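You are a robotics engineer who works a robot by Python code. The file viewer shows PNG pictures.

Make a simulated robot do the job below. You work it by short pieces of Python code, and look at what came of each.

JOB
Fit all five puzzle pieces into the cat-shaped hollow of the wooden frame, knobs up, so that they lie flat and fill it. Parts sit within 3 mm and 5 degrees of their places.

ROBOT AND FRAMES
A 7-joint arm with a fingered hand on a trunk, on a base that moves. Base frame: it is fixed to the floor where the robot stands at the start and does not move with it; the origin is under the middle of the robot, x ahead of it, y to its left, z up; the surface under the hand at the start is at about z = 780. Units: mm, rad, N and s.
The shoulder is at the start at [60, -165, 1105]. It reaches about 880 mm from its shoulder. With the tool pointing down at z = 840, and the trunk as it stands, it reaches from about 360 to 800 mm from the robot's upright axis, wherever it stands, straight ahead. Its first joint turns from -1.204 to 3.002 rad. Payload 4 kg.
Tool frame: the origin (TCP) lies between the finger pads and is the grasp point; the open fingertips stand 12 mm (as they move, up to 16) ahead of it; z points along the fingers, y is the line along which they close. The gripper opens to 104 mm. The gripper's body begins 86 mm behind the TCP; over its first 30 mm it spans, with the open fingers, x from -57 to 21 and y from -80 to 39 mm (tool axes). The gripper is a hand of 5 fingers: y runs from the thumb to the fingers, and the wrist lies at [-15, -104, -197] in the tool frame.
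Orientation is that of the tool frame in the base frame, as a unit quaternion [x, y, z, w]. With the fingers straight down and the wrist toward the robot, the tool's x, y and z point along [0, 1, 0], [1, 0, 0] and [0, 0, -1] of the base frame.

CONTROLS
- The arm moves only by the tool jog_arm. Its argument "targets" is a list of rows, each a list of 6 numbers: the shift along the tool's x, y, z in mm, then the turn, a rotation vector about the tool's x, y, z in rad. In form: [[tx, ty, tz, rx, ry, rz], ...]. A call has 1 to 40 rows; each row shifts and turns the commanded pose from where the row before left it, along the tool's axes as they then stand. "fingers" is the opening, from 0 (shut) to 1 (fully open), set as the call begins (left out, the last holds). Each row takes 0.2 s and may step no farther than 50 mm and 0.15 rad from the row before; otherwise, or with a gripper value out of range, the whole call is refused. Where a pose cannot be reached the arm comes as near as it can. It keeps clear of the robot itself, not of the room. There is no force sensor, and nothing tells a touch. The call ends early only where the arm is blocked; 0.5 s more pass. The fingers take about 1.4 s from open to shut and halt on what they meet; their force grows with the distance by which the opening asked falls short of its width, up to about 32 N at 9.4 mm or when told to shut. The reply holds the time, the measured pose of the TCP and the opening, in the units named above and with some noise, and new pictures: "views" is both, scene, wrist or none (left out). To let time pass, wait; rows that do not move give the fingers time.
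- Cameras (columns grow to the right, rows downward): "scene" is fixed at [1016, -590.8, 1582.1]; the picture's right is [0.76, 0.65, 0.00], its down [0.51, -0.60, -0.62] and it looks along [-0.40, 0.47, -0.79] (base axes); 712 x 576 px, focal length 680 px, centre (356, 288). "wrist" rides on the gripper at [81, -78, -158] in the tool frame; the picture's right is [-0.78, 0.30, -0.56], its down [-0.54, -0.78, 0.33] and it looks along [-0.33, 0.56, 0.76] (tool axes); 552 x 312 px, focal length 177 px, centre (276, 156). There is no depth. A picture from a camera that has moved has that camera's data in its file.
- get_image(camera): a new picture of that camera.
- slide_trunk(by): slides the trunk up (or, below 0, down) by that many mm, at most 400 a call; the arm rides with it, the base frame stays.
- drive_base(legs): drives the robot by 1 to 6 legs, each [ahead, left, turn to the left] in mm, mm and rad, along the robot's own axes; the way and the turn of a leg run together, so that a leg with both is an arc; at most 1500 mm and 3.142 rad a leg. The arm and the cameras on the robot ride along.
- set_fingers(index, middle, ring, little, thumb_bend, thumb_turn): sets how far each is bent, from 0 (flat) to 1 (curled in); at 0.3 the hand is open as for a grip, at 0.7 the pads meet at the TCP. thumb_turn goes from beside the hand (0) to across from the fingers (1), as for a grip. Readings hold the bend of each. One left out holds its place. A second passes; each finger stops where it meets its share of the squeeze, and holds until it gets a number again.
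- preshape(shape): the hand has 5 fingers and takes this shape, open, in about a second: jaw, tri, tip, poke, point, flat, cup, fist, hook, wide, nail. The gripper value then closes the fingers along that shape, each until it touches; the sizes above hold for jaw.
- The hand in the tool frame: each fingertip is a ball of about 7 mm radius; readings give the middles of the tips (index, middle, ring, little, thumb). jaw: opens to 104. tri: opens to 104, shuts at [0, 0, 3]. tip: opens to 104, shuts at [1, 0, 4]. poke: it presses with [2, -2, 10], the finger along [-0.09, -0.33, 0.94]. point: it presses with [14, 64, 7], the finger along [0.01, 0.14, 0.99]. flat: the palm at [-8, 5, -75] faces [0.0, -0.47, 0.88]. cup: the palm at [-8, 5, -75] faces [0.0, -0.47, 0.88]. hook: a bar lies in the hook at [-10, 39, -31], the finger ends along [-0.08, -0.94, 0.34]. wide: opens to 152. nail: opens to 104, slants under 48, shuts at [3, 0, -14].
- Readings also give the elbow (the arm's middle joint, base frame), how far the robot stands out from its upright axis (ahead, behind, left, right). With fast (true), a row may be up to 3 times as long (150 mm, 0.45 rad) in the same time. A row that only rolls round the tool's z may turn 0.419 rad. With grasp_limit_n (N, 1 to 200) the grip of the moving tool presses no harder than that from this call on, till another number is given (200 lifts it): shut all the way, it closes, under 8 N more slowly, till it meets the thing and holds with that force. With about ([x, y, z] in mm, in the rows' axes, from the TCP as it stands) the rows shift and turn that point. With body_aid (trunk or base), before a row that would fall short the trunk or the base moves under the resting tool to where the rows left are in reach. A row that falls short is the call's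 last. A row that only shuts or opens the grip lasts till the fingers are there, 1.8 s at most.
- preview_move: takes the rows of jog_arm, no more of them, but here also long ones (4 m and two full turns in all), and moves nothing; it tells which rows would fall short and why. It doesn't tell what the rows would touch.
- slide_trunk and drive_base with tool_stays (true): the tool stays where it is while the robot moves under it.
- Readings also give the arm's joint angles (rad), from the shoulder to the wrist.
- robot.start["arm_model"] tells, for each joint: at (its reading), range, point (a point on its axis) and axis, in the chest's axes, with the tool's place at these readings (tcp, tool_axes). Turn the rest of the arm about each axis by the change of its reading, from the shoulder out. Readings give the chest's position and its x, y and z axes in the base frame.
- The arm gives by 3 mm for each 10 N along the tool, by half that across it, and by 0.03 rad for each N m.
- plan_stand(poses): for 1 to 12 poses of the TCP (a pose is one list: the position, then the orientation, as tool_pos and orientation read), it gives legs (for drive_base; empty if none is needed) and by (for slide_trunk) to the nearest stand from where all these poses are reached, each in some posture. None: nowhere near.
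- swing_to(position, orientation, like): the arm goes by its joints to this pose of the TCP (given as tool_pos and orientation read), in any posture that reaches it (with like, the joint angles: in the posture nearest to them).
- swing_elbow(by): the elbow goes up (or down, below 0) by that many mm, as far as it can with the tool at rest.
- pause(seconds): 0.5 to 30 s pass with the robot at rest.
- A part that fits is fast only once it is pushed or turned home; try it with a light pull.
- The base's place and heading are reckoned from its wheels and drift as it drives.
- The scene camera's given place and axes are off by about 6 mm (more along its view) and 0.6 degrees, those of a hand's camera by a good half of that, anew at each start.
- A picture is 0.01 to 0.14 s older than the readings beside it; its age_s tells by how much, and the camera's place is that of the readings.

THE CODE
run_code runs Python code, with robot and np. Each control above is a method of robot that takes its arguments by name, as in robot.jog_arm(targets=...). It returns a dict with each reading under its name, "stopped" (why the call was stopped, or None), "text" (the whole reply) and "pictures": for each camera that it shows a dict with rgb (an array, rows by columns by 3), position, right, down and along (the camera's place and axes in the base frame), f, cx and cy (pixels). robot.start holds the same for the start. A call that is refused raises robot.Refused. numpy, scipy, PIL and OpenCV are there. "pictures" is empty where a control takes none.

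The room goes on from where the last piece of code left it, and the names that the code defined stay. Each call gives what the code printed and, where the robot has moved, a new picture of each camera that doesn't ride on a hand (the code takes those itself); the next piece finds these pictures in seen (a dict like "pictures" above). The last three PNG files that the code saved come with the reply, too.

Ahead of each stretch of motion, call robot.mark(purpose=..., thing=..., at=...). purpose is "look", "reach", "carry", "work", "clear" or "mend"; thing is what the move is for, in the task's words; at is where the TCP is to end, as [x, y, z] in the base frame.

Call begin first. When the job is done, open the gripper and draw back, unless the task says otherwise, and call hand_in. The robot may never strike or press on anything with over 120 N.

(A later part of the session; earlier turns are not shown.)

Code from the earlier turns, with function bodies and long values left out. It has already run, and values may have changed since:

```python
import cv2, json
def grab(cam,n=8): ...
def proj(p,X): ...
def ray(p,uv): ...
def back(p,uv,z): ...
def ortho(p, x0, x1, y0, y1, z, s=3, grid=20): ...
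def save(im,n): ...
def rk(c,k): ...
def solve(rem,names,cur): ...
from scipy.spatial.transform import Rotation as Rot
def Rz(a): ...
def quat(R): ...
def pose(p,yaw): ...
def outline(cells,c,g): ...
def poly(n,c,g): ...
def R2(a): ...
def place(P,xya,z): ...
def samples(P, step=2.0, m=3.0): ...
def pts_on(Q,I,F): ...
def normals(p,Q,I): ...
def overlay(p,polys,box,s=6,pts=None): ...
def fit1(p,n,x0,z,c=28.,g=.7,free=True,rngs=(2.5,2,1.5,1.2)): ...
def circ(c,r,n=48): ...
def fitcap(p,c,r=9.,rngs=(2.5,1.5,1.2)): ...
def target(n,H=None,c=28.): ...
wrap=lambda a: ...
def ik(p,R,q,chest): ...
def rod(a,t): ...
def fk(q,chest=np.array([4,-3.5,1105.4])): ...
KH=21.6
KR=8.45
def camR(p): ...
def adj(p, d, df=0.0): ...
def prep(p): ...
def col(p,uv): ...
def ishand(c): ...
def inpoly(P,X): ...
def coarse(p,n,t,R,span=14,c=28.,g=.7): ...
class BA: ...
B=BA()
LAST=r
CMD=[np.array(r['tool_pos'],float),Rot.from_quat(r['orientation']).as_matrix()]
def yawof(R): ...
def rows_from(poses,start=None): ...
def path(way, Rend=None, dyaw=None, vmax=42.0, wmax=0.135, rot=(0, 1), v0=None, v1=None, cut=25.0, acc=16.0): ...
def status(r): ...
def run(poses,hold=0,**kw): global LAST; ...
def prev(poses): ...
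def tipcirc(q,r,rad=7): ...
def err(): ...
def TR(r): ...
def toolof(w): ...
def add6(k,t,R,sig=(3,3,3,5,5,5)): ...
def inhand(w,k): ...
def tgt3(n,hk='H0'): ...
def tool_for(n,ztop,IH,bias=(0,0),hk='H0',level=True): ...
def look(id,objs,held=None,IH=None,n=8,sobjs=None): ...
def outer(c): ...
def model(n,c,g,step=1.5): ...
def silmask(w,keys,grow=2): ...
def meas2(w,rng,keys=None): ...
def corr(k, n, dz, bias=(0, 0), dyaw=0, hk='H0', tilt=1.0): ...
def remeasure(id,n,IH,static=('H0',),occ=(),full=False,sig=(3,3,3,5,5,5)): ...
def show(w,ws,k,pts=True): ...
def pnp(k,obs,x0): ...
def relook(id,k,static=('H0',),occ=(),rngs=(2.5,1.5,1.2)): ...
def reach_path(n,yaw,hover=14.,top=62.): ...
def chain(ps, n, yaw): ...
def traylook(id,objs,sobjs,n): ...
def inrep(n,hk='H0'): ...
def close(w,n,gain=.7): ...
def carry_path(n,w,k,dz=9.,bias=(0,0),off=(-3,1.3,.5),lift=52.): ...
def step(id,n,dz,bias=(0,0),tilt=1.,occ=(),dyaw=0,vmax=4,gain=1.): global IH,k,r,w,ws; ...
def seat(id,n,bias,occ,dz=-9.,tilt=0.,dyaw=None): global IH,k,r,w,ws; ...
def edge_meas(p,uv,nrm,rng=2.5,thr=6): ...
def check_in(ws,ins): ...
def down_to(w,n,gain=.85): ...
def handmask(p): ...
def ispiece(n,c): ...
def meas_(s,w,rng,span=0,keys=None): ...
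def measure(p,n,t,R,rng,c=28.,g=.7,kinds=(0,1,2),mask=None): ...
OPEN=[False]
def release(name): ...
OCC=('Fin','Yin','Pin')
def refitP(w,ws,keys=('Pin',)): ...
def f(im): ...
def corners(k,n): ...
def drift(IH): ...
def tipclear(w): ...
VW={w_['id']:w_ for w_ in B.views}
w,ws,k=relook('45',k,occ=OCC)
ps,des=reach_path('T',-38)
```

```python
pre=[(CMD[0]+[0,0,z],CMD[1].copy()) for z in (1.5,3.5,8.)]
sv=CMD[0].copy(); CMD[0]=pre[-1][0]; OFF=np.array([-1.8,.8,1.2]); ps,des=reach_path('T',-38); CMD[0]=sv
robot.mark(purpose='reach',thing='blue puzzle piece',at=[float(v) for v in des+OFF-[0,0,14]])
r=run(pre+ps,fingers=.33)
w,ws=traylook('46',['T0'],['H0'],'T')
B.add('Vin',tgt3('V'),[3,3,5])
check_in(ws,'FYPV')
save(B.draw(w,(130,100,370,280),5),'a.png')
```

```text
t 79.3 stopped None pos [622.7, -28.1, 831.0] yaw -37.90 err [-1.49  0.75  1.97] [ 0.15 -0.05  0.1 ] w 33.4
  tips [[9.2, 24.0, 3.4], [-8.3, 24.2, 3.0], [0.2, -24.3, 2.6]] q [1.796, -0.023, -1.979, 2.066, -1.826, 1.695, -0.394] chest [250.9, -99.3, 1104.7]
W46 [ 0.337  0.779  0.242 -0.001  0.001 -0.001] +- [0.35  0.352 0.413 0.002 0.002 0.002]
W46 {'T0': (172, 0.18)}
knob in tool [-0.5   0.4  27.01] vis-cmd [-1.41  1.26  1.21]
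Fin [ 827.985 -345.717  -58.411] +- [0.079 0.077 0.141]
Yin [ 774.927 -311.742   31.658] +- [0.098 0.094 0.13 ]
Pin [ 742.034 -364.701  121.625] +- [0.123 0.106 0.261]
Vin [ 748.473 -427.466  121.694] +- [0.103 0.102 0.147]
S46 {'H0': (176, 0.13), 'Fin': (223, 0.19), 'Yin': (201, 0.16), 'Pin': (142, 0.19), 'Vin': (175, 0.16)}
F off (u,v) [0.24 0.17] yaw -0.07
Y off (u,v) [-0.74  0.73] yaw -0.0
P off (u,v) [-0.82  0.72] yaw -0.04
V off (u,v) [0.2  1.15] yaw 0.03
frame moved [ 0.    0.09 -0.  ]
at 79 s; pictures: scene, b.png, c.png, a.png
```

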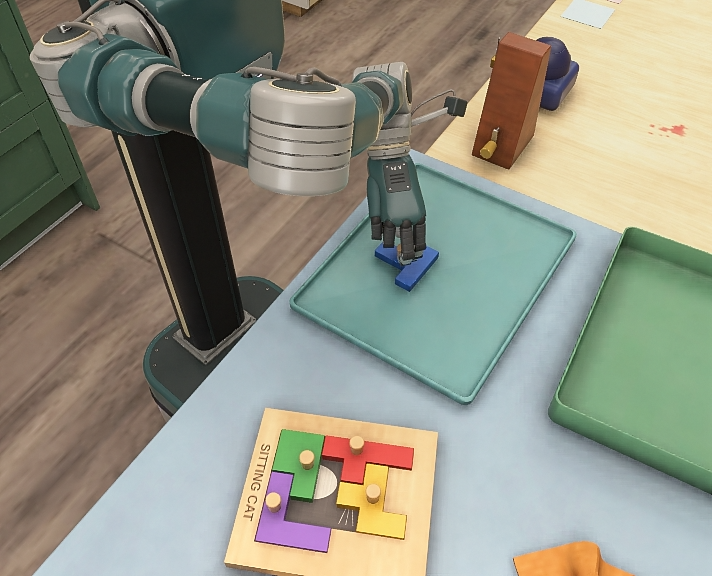

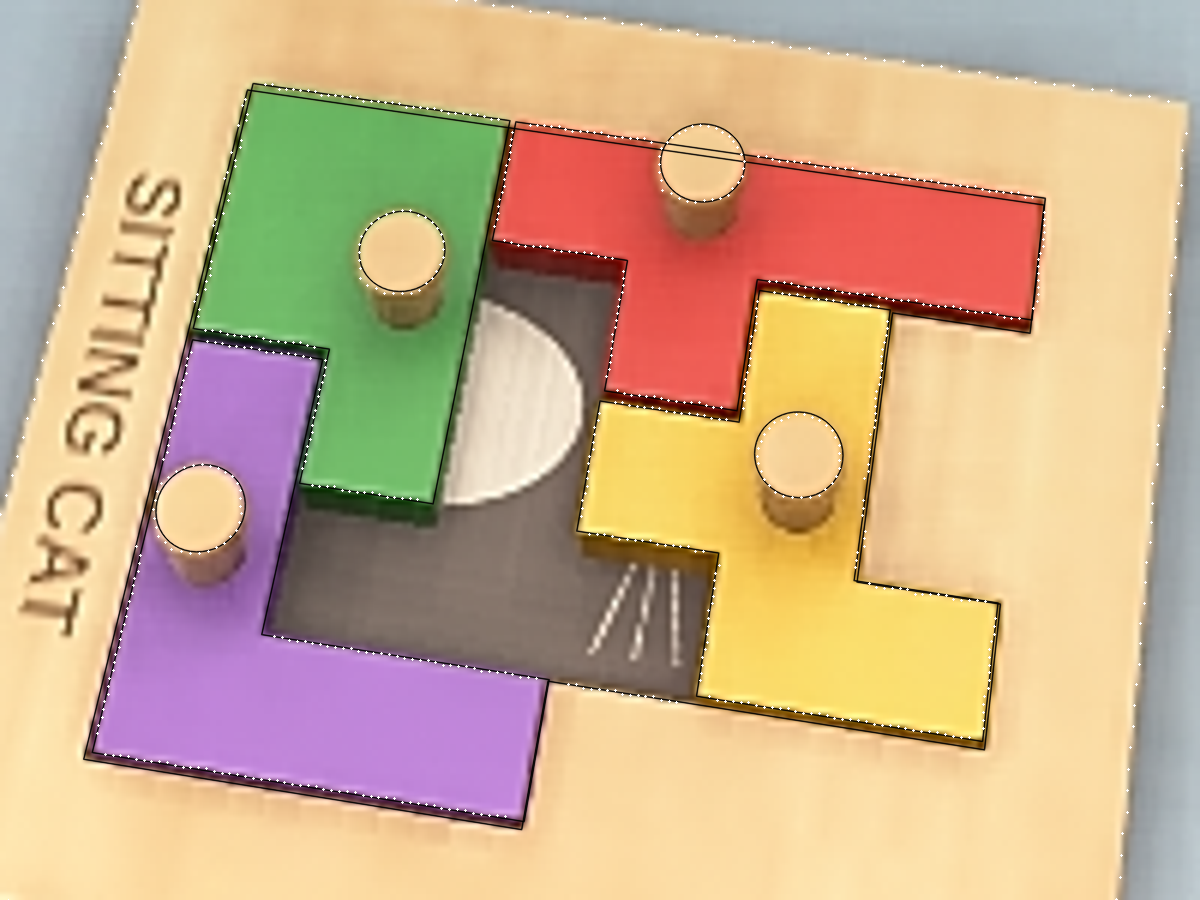

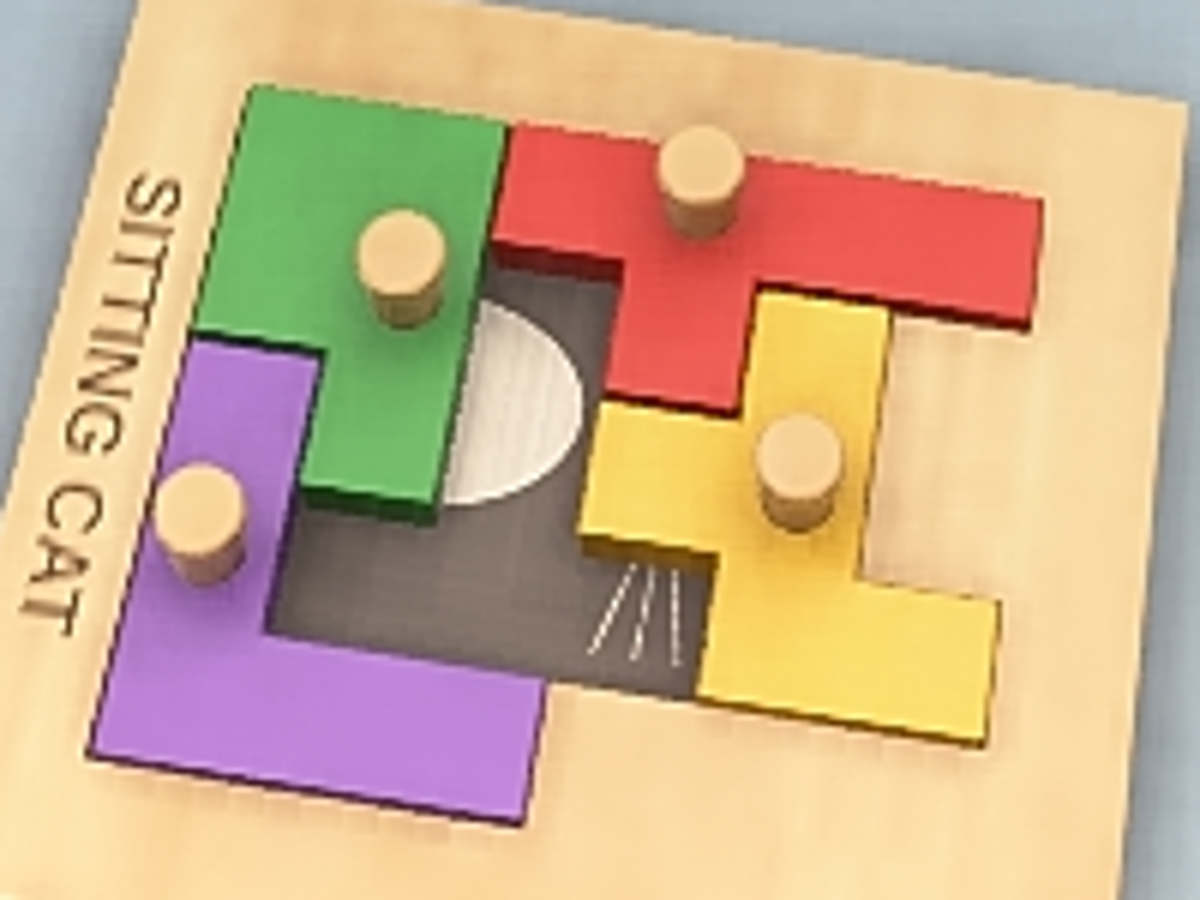

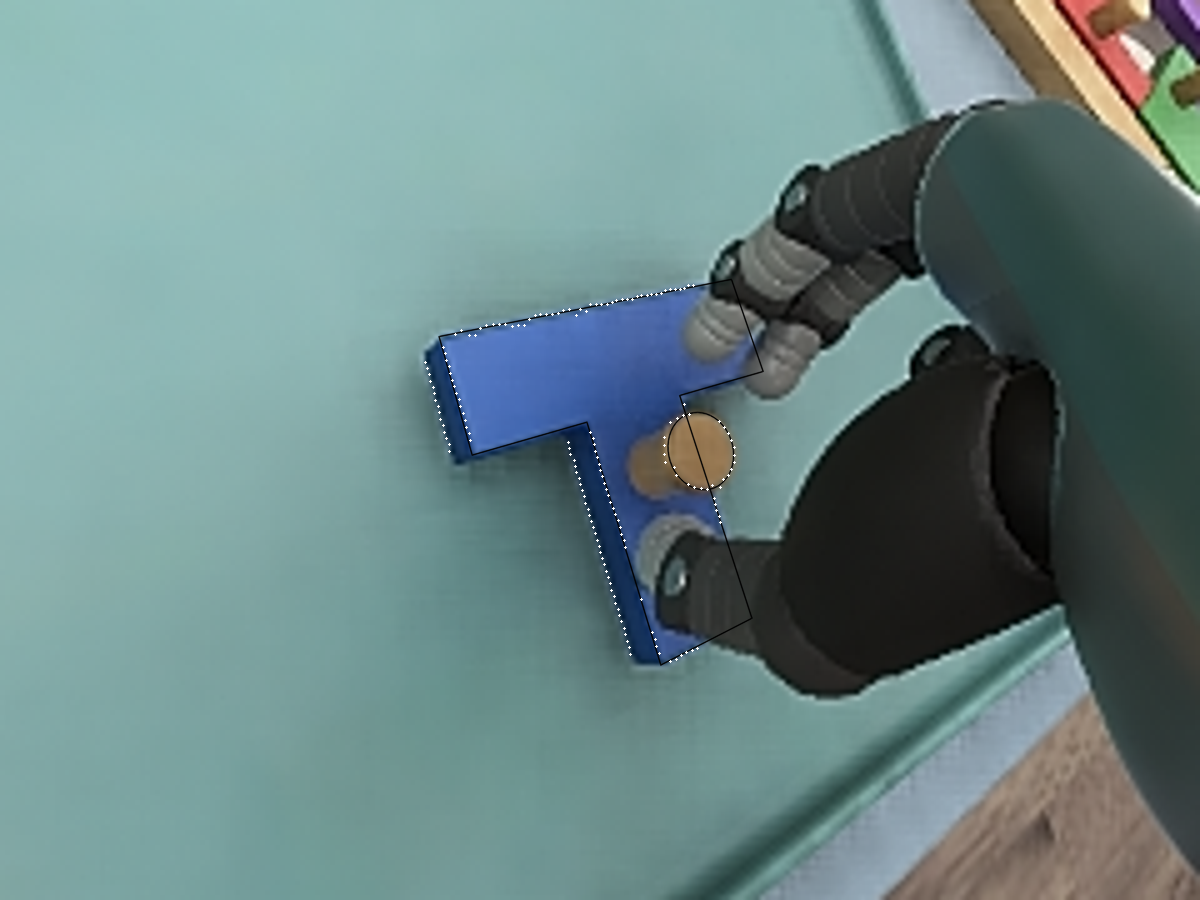

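```python
GOFF=np.array([-.3,.6,13.0])
r=down_to(w,'T')
w,ws=traylook('47',['T0'],['H0'],'T')
save(B.draw(w,(170,115,350,275),7),'a.png')
```

```text
t 80.1 stopped None pos [622.9, -26.6, 815.6] yaw -38.05 err [-1.05  2.28  0.58] [ 0.26 -0.   -0.05] w 33.4
  tips [[9.2, 24.0, 3.4], [-8.3, 24.2, 3.0], [0.2, -24.3, 2.6]] q [1.772, -0.033, -2.007, 2.059, -1.852, 1.684, -0.375] chest [250.9, -99.1, 1104.6]
W47 [ 0.446 -0.359  0.078  0.001  0.001 -0.001] +- [0.335 0.339 0.4   0.002 0.002 0.002]
W47 {'T0': (153, 0.14)}
knob in tool [ 0.51  0.68 13.71] vis-cmd [-2.04  0.66  1.92]
at 80 s; pictures: scene, a.png
```

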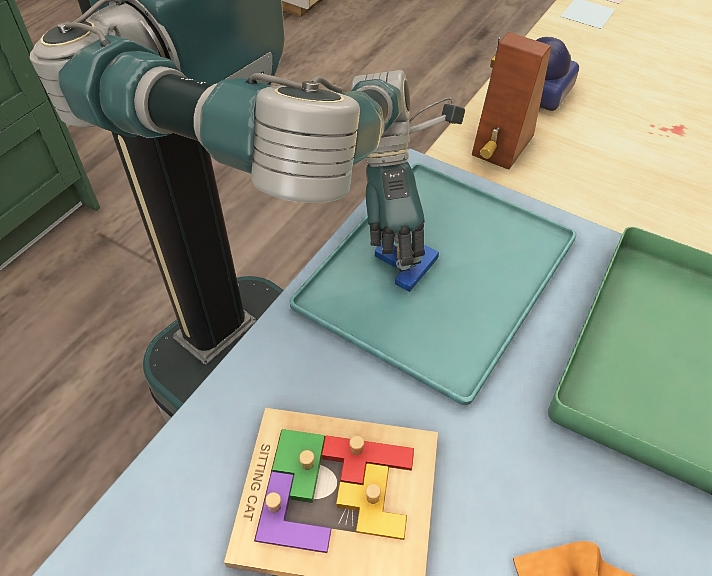

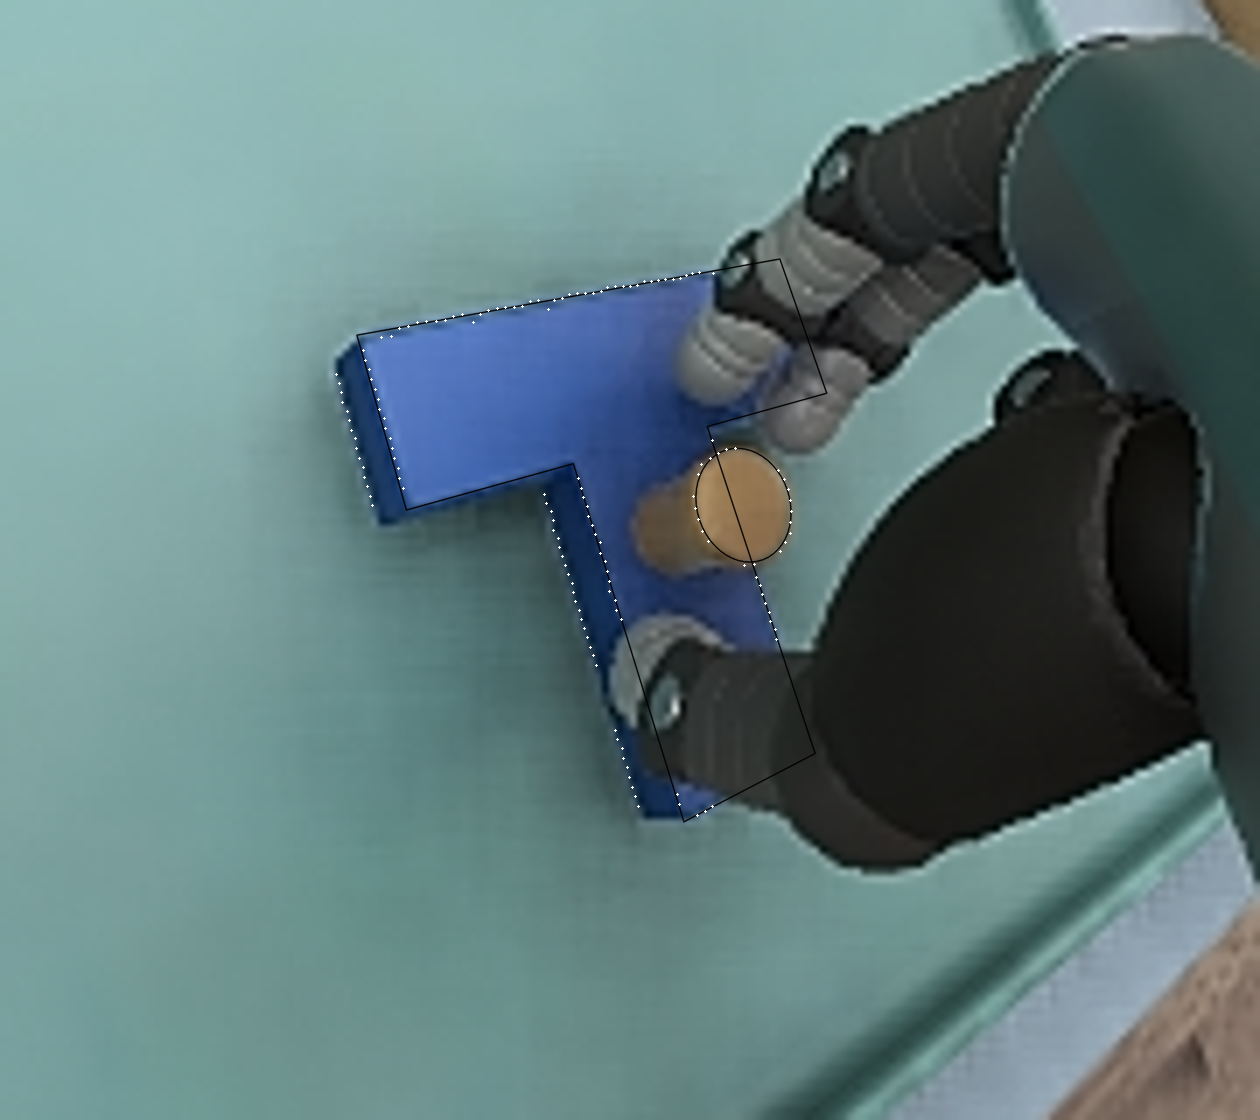

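```python
r=run([(CMD[0]+CMD[1]@np.array([1.4,.3,.4]),CMD[1])],hold=4,fingers=.05); print(r['bend'])
OPEN[0]=False
w,ws=look('48',[],sobjs=[]); k='Th48'; add6(k,*B.obj('T0'),sig=(3,3,1,5,2,2)); w['objs']=[k]; ws['objs']=[k]
for rng in (2.5,1.5,1.2): meas2(w,rng); meas2(ws,rng); B.solve([k],[w,ws])
B.report([k],[w,ws]); print(inhand(w,k)[0].round(2)); show(w,ws,k)
ps,tp,IH=carry_path('T',w,k,dz=13,bias=(-.15,.65),off=(-2.5,2.2,-.5),lift=58)
prev(ps); print([ (round(p[0]),round(p[1]),round(p[2]),round(yawof(R))) for p,R in ps])
```

```text
t 81.6 stopped None pos [623.5, -26.8, 816.6] yaw -38.05 err [-1.55  1.16  1.98] [ 0.1   0.05 -0.05] w 9.2
  tips [[9.0, 8.3, 2.8], [-9.6, 11.1, 4.1], [-0.3, -11.9, 2.9]] q [1.747, -0.021, -1.99, 2.053, -1.869, 1.71, -0.393] chest [250.8, -99.2, 1104.2]
[0.7, 0.67, 0.99, 1.0, 0.66, 1.0]
Th48 [622.905 -28.247 803.605 -87.361   0.809   1.545] +- [0.092 0.103 0.149 0.165 0.348 0.278]
W48 {'Th48': (117, 0.19)}
S48 {'Th48': (94, 0.1)}
[-1.03  0.63 11.15]
13 every row is in reach
fingertips at the last pose, as now bent (base frame): [[790.0, -385.0, 836.0], [772.0, -385.0, 835.0], [759.0, -365.0, 901.0], [748.0, -362.0, 906.0], [785.0, -364.0, 837.0]]
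[(625, -28, 831, -38), (627, -33, 862, -38), (643, -67, 873, -43), (660, -105, 873, -50), (677, -142, 873, -58), (693, -177, 873, -65), (709, -212, 873, -73), (725, -247, 873, -80), (742, -284, 873, -88), (760, -322, 873, -94), (776, -359, 872, -99), (784, -376, 852, -99), (784, -376, 838, -99)]
at 82 s; pictures: scene, a.png, b.png
```

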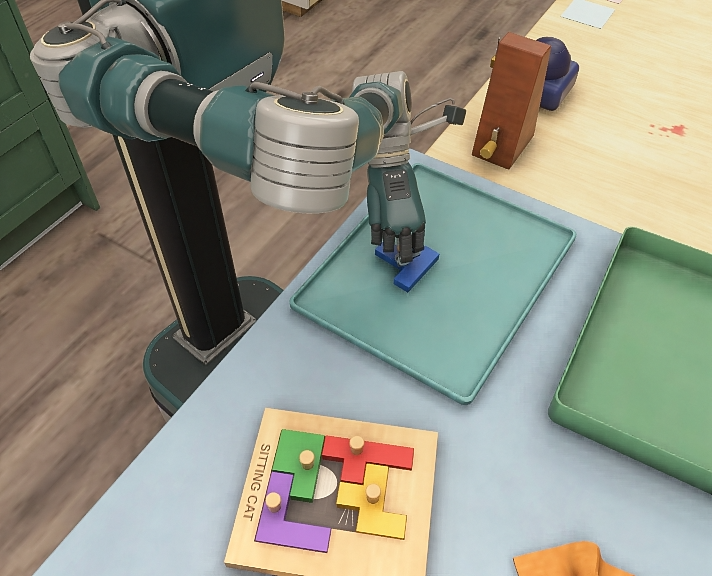

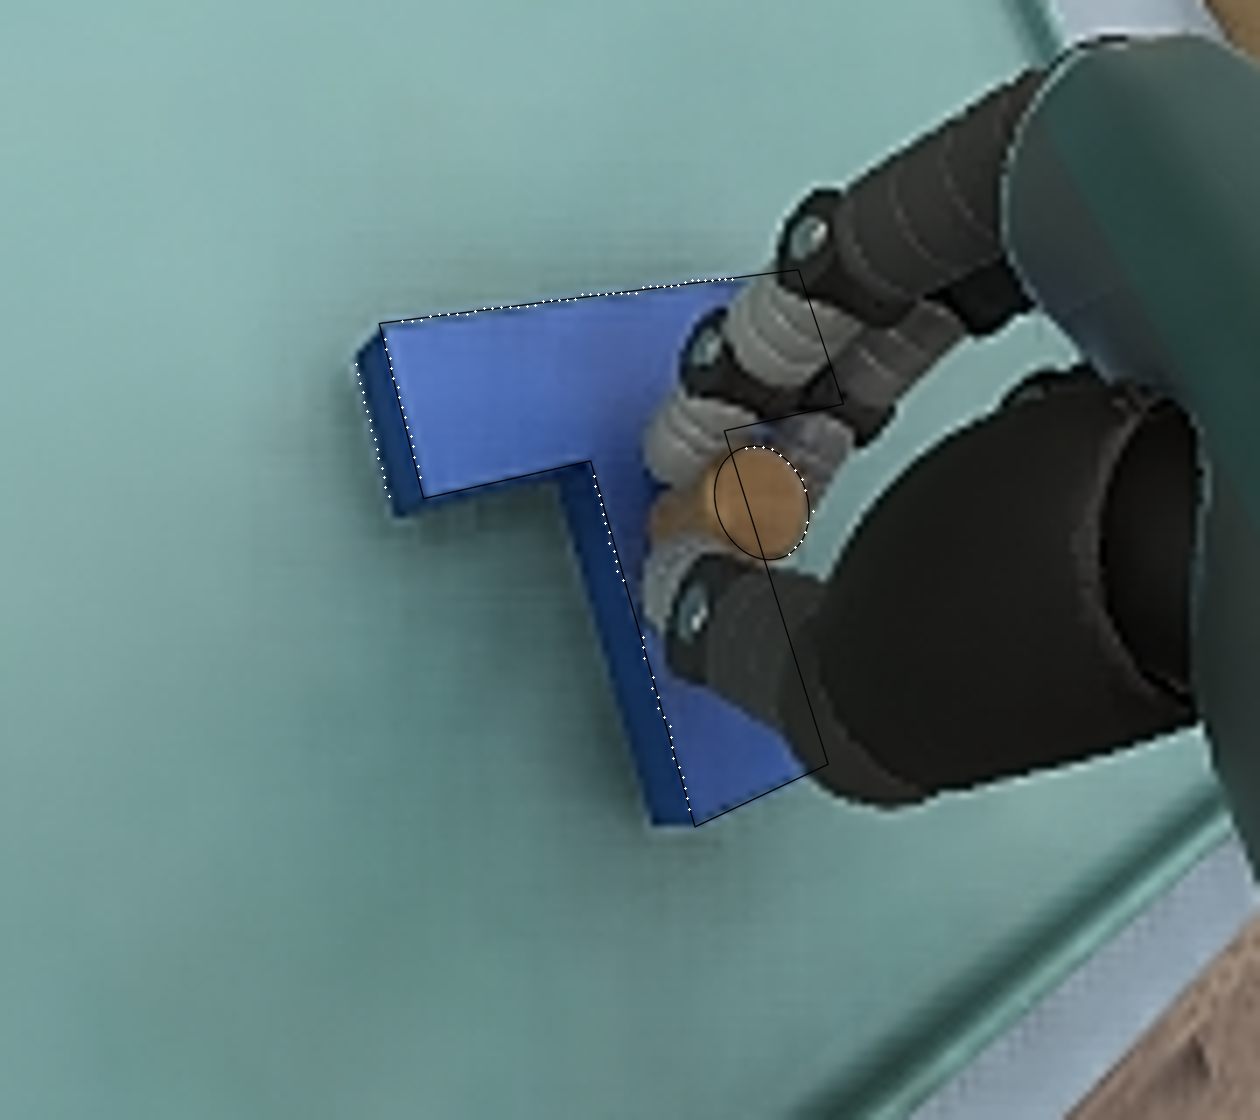

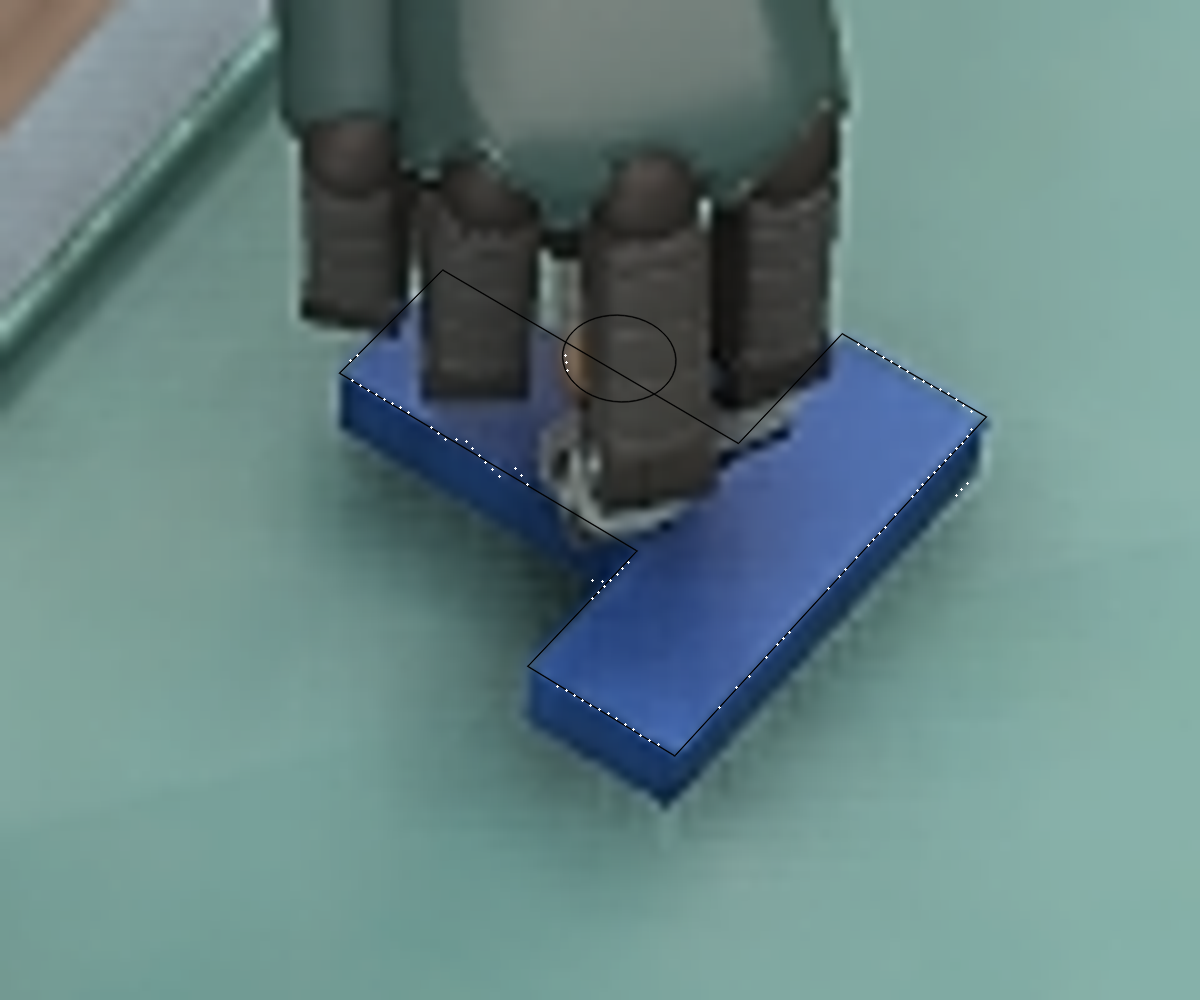

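```python
dy=wrap(tgt3('T')[2]-B.v[k][3]); Rv=Rz(dy)@CMD[1]; Rend=Rv@Rot.from_euler('x',-3.2,degrees=True).as_matrix()
tp2=tp+(Rv-Rend)@np.array([0,0,3.])
zt=CMD[0][2]+58
ps=path([np.r_[CMD[0][:2],zt],np.r_[tp2[:2],zt],tp2],Rend,dyaw=dy,rot=(.1,.88),v0=8,v1=6,cut=24,acc=12)
pr=prev(ps)
if 'every row is in reach' in pr['text']:
    robot.mark(purpose='carry',thing='blue puzzle piece',at=[float(tp[0]-2.5),float(tp[1]+2),816.])
    r=run(ps); print(r['bend'])
    OCC=('Fin','Yin','Pin','Vin')
    w,ws,k=remeasure('49','T',IH,occ=OCC); show(w,ws,k); corr(k,'T',1.2); corners(k,'T')
    print('vis-cmd',(toolof(w)[0]-CMD[0]).round(2))
```

```text
14 every row is in reach
fingertips at the last pose, as now bent (base frame): [[790.0, -385.0, 836.0], [772.0, -385.0, 836.0], [760.0, -361.0, 900.0], [749.0, -358.0, 905.0], [784.0, -363.0, 836.0]]
t 84.8 stopped None pos [782.3, -375.3, 838.9] yaw -99.06 err [-2.05  0.68  0.83] [ 0.23  0.19 -0.09] w 9.2
  tips [[8.4, 8.4, 3.6], [-9.6, 11.1, 4.1], [-0.5, -10.5, 1.7]] q [1.859, 0.66, -2.21, 1.632, -1.707, 1.716, -0.51] chest [250.4, -101.7, 1103.6]
[0.7, 0.68, 1.0, 1.0, 0.66, 1.0]
W49 [ 0.184  1.418 -0.951 -0.003  0.001 -0.001] +- [0.323 0.343 0.143 0.001 0.001 0.001]
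Th49 [ 781.266 -374.823  829.125 -147.539   -0.295   -2.673] +- [0.467 0.326 0.505 0.392 1.156 0.725]
W49 {'H0': (142, 0.11), 'Th49': (36, 0.12)}
S49 {'H0': (147, 0.14), 'Th49': (68, 0.13)}
in hand [-0.11 -0.06 10.1 ]
bottom off (u,v,z): [0.84 1.35] 15.72 yaw 0.8 tilt [-0.29 -2.67]
corners [[0.2, 1.5, 17.7], [0.6, 1.5, 16.6], [0.7, 0.8, 15.0], [1.1, 0.8, 14.0], [1.0, 1.6, 15.7], [1.4, 1.6, 14.6], [1.4, 1.9, 15.4], [0.2, 1.9, 18.4]]
vis-cmd [-2.86  1.57  1.15]
at 85 s; pictures: scene, a.png, b.png
```

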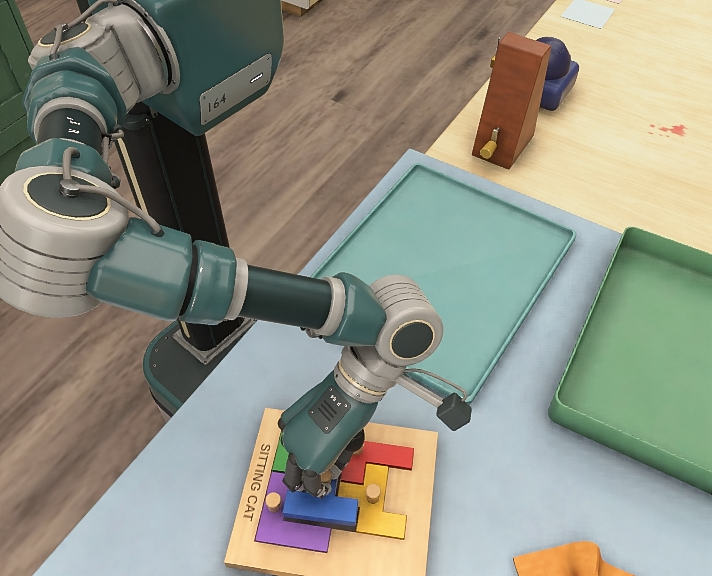

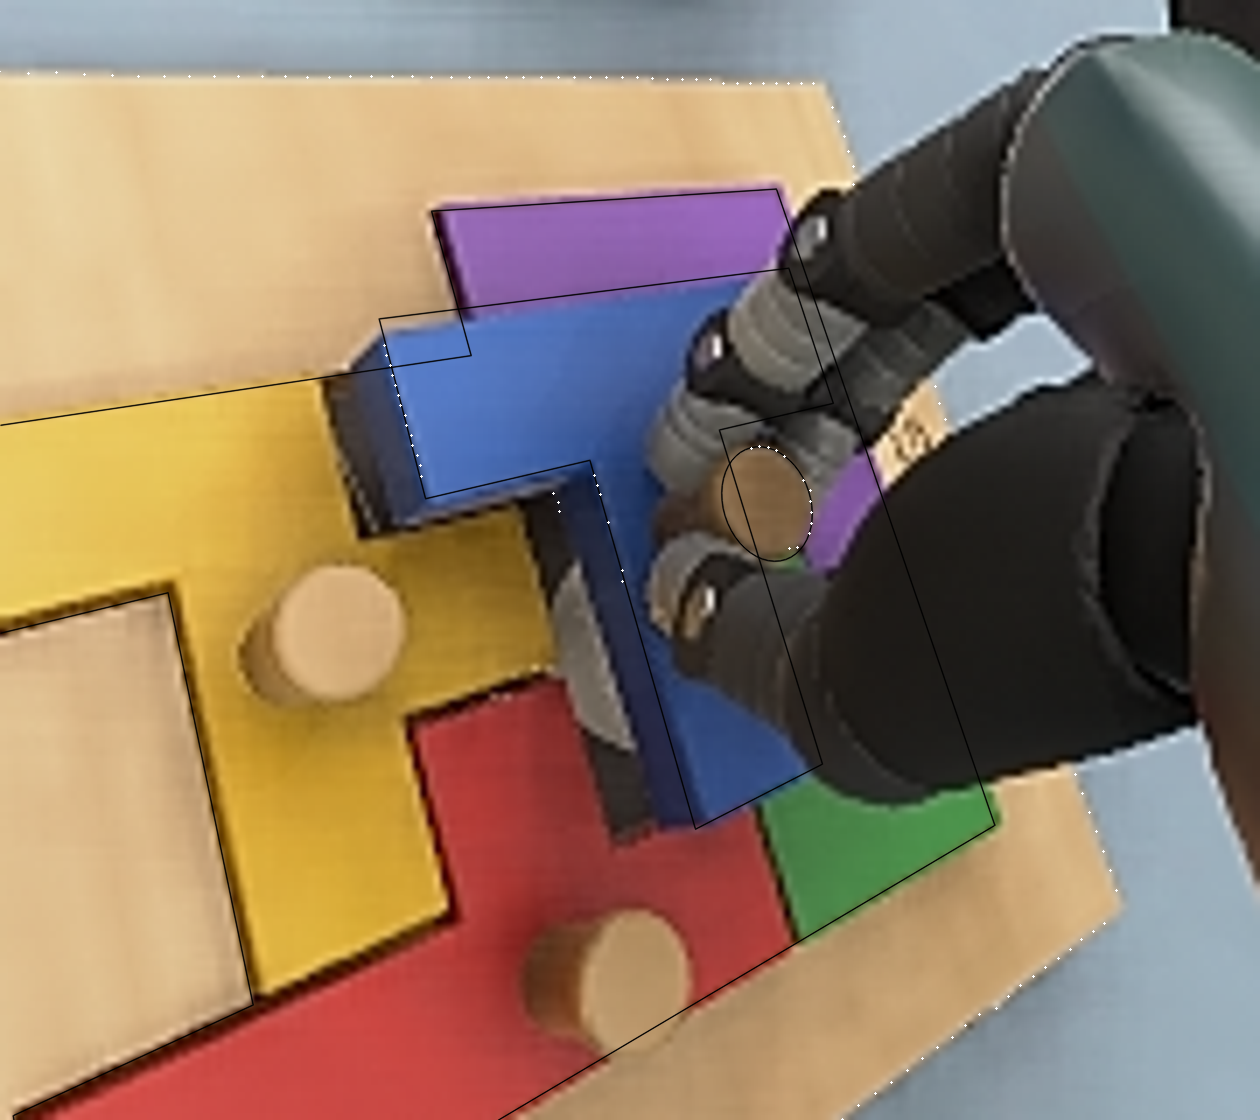

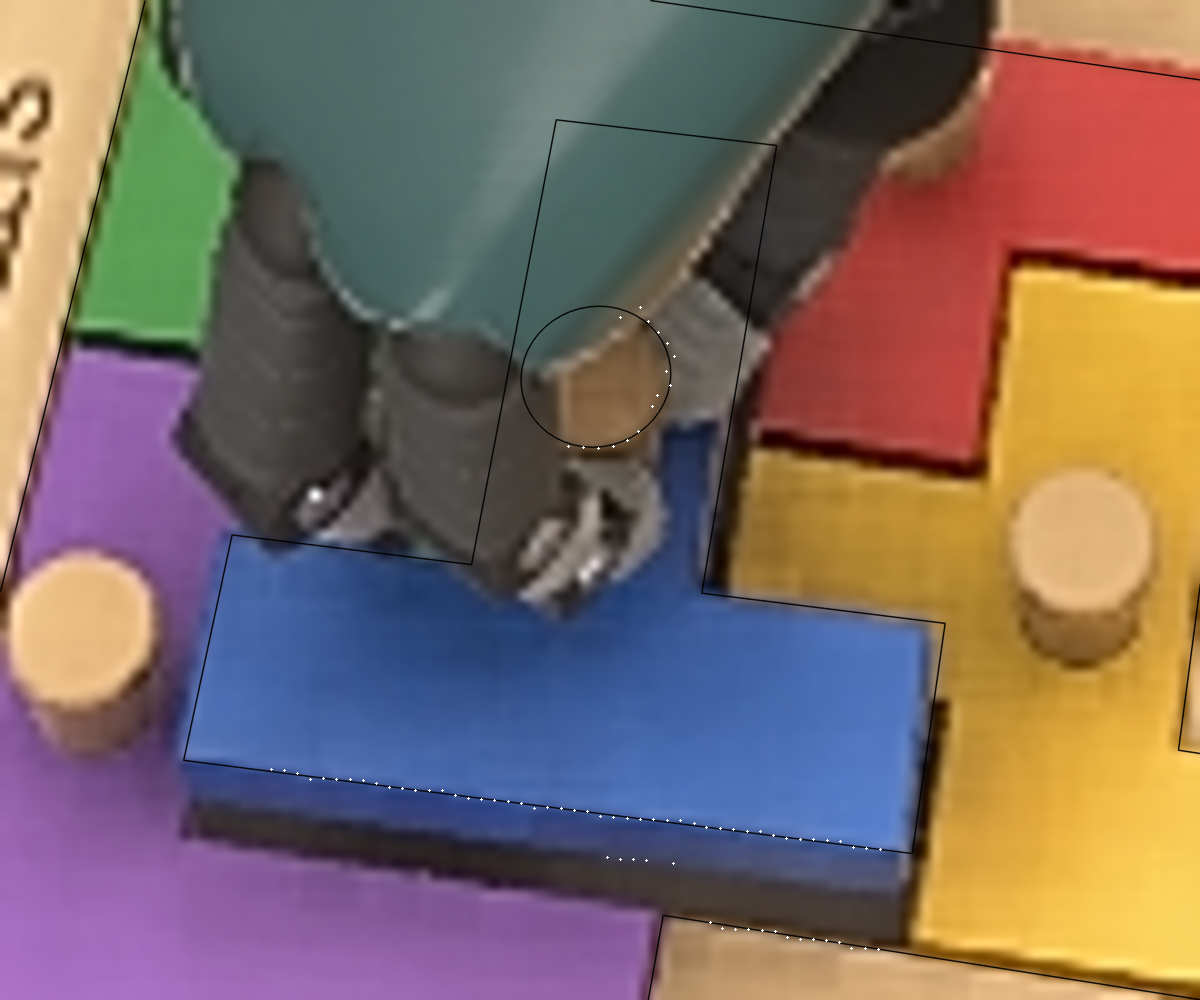

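```python
def knobmask(w,keys,grow=1):
    q=B.cam(w); m=np.zeros(q['rgb'].shape[:2],np.uint8)
    for k_ in keys:
        t,R=B.obj(k_)
        for z in np.linspace(0,KH,6): cv2.fillPoly(m,[np.round(proj(q,circ([0,0,z],KR)@R.T+t)-.5).astype(np.int32)],1)
    return cv2.dilate(m,np.ones((2*grow+1,2*grow+1),np.uint8))>0
def meas2(w,rng,keys=None):
    if 'hm' not in w: w['hm']=handmask(w['p'])
    for k_ in keys or w['objs']:
        occ=[j for j in w.get('occ',[]) if j!=k_]; m=w['hm']
        if k_[0]=='H': m=m|silmask(w,occ) if occ else m
        else:
            m=m|knobmask(w,[j for j in occ if j.endswith('in')])
            held=[j for j in occ if not j.endswith('in')]
            if held: m=m|silmask(w,held)
        w['mask']=m; B.meas(w,rng,keys=[k_])
w['objs']+=['Fin','Yin','Vin']
for rng in (3,2,1.5,1.2):
    meas2(w,rng); meas2(ws,rng); B.solve([w['id'],k],[w,ws])
B.report([w['id'],k],[w,ws]); print(inhand(w,k)[0].round(2)); show(w,ws,k); corr(k,'T',1.2); corners(k,'T')
```

```text
W49 [ 0.267  2.074 -1.028 -0.002  0.001  0.001] +- [0.235 0.246 0.114 0.001 0.001 0.001]
Th49 [ 779.406 -374.85   827.578 -147.157    0.775   -0.612] +- [0.156 0.11  0.26  0.182 0.406 0.366]
W49 {'H0': (143, 0.12), 'Th49': (119, 0.15), 'Fin': (143, 0.15), 'Yin': (116, 0.11), 'Vin': (62, 0.16)}
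S49 {'H0': (147, 0.14), 'Th49': (101, 0.18)}
[-1.77  0.47 11.56]
bottom off (u,v,z): [-0.53 -0.49] 14.16 yaw 1.18 tilt [ 0.78 -0.61]
corners [[-1.4, -0.2, 14.7], [-0.8, -0.2, 14.3], [-0.8, -1.3, 14.6], [-0.2, -1.3, 14.2], [-0.3, -0.2, 13.9], [0.3, -0.2, 13.4], [0.3, 0.4, 13.3], [-1.4, 0.3, 14.6]]
at 85 s; pictures: a.png, b.png
```

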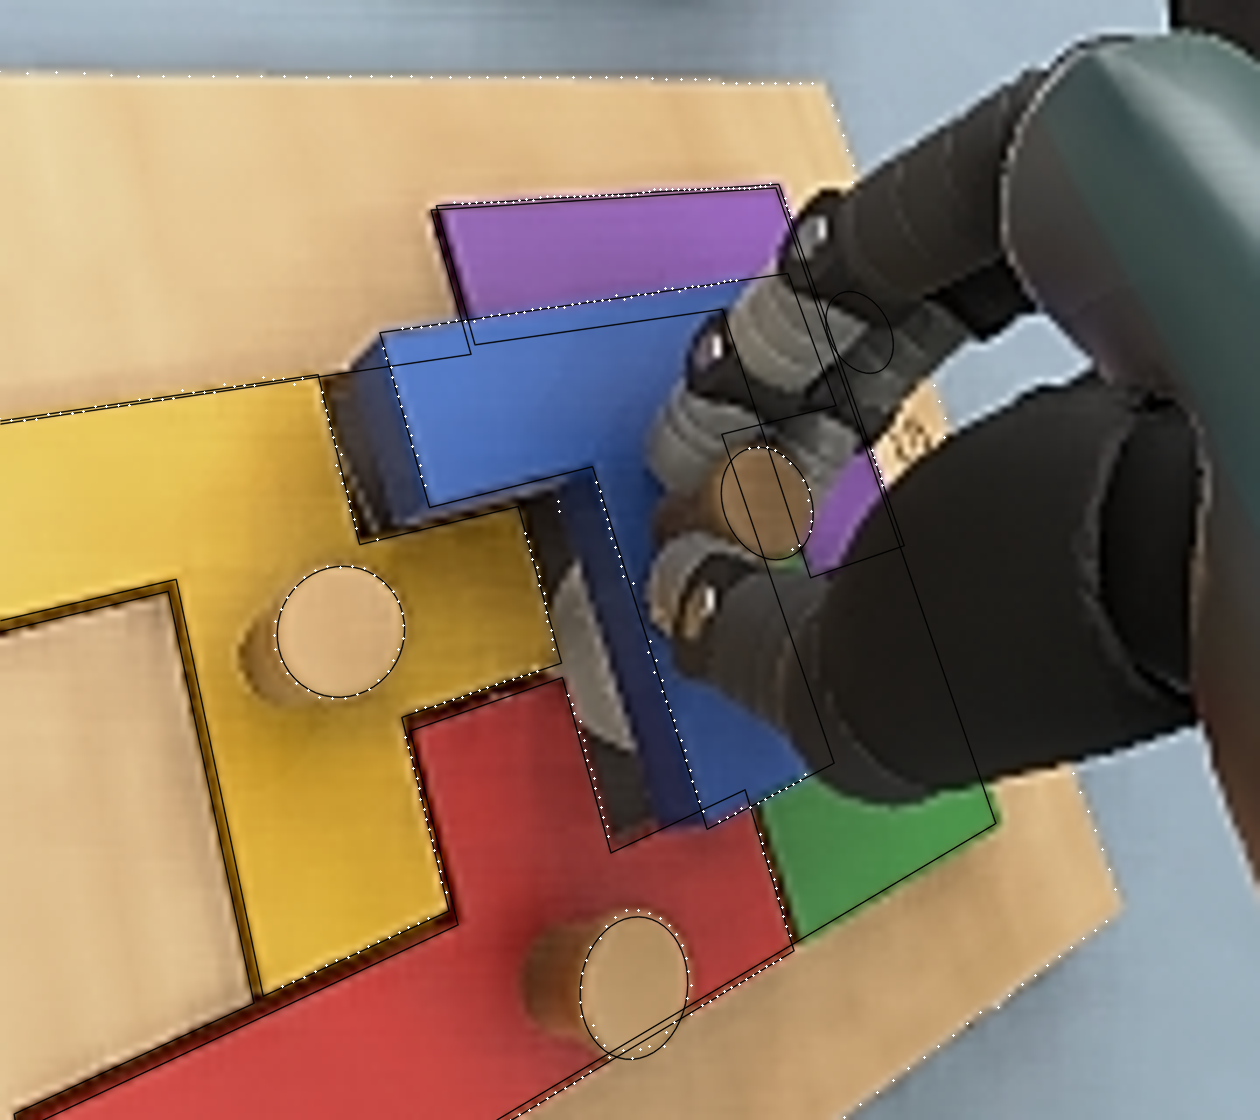

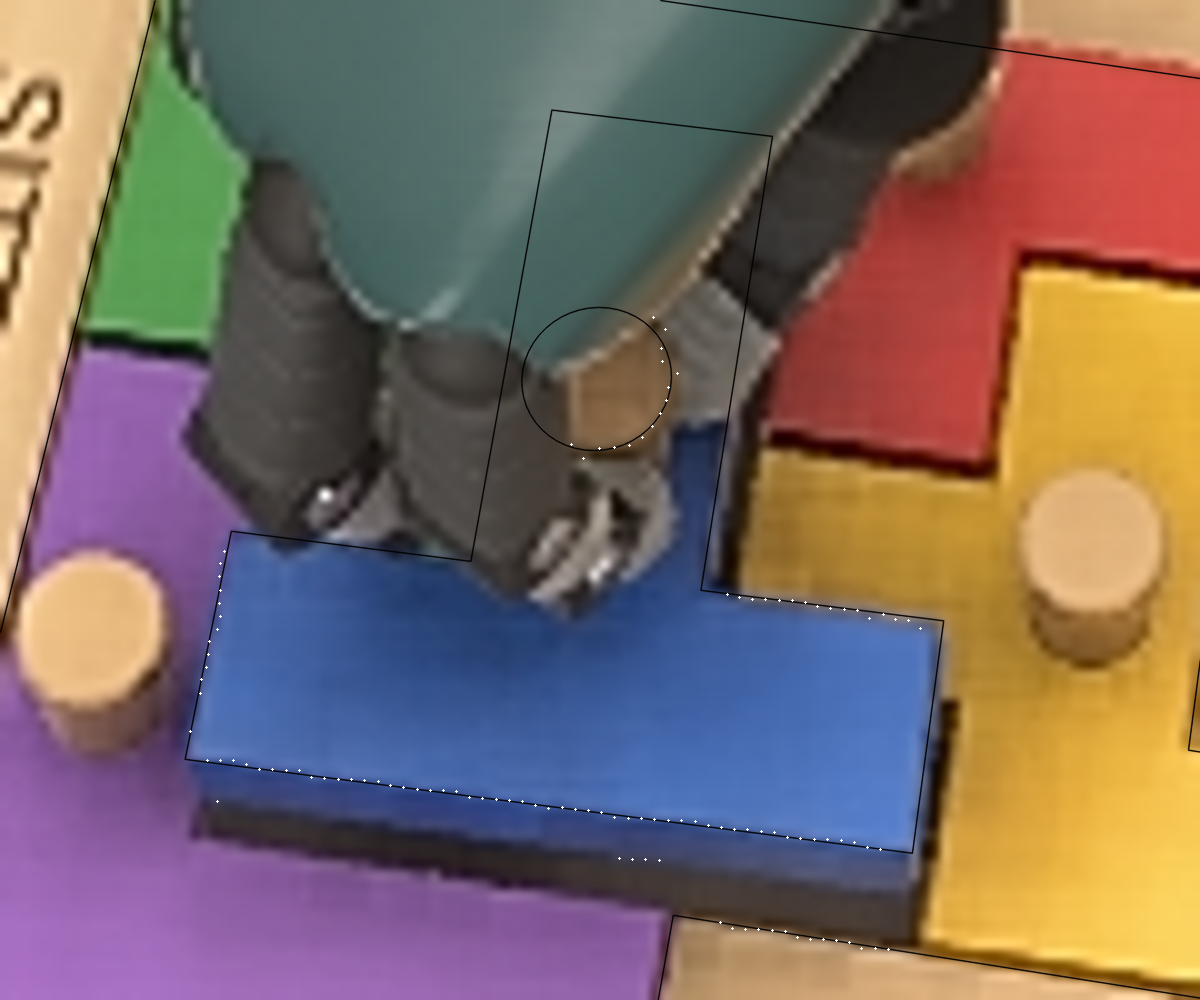

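```python
def step(id,n,dz,bias=(0,0),tilt=1.,occ=(),dyaw=0,vmax=4):
    global w,ws,k,IH,r
    IH=inhand(w,k); p1,R1=corr(k,n,dz,bias=bias,tilt=tilt,dyaw=dyaw)
    r=run(path([p1],R1,vmax=vmax)); print(r['bend'])
    w,ws,k=remeasure(id,n,IH,static=('H0','Fin','Yin','Vin'),occ=occ); show(w,ws,k); corr(k,n,dz)
    print('vis-cmd',(toolof(w)[0]-CMD[0]).round(2)); drift(IH); corners(k,n)
step('50','T',6.6,bias=(-.15,.65),occ=OCC,tilt=.8)
```

```text
bottom off (u,v,z): [-0.53 -0.49] 14.16 yaw 1.18 tilt [ 0.78 -0.61]
t 85.7 stopped None pos [784.4, -374.9, 831.6] yaw -100.32 err [-1.29  0.67  1.12] [ 0.29  0.04 -0.19] w 8.4
  tips [[8.0, 8.0, 4.1], [-9.6, 11.1, 4.1], [-0.5, -10.5, 1.7]] q [1.836, 0.641, -2.21, 1.602, -1.7, 1.721, -0.497] chest [250.5, -101.7, 1103.6]
[0.69, 0.68, 1.0, 1.0, 0.66, 1.0]
W50 [-0.029  0.988 -0.201  0.001  0.     0.002] +- [0.229 0.234 0.106 0.001 0.001 0.001]
Th50 [ 780.501 -374.626  818.768 -148.393    0.8      0.086] +- [0.155 0.098 0.233 0.163 0.408 0.344]
W50 {'H0': (140, 0.15), 'Fin': (113, 0.15), 'Yin': (96, 0.1), 'Vin': (61, 0.13), 'Th50': (116, 0.16)}
S50 {'H0': (133, 0.14), 'Fin': (163, 0.19), 'Yin': (103, 0.16), 'Vin': (136, 0.18), 'Th50': (134, 0.18)}
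in hand [-1.97  0.56 12.03]
bottom off (u,v,z): [-0.23  0.43] 5.35 yaw -0.05 tilt [0.8  0.09]
vis-cmd [-2.91  1.86  0.24]
drift [-0.2   0.1   0.47] [ 0.59 -0.38 -0.03]
corners [[-0.2, 0.4, 5.4], [-0.2, 0.4, 5.2], [-0.2, 0.5, 6.0], [-0.2, 0.5, 5.8], [-0.2, 0.4, 5.1], [-0.3, 0.4, 4.9], [-0.3, 0.4, 4.6], [-0.2, 0.4, 5.1]]
at 86 s; pictures: scene, a.png, b.png
```

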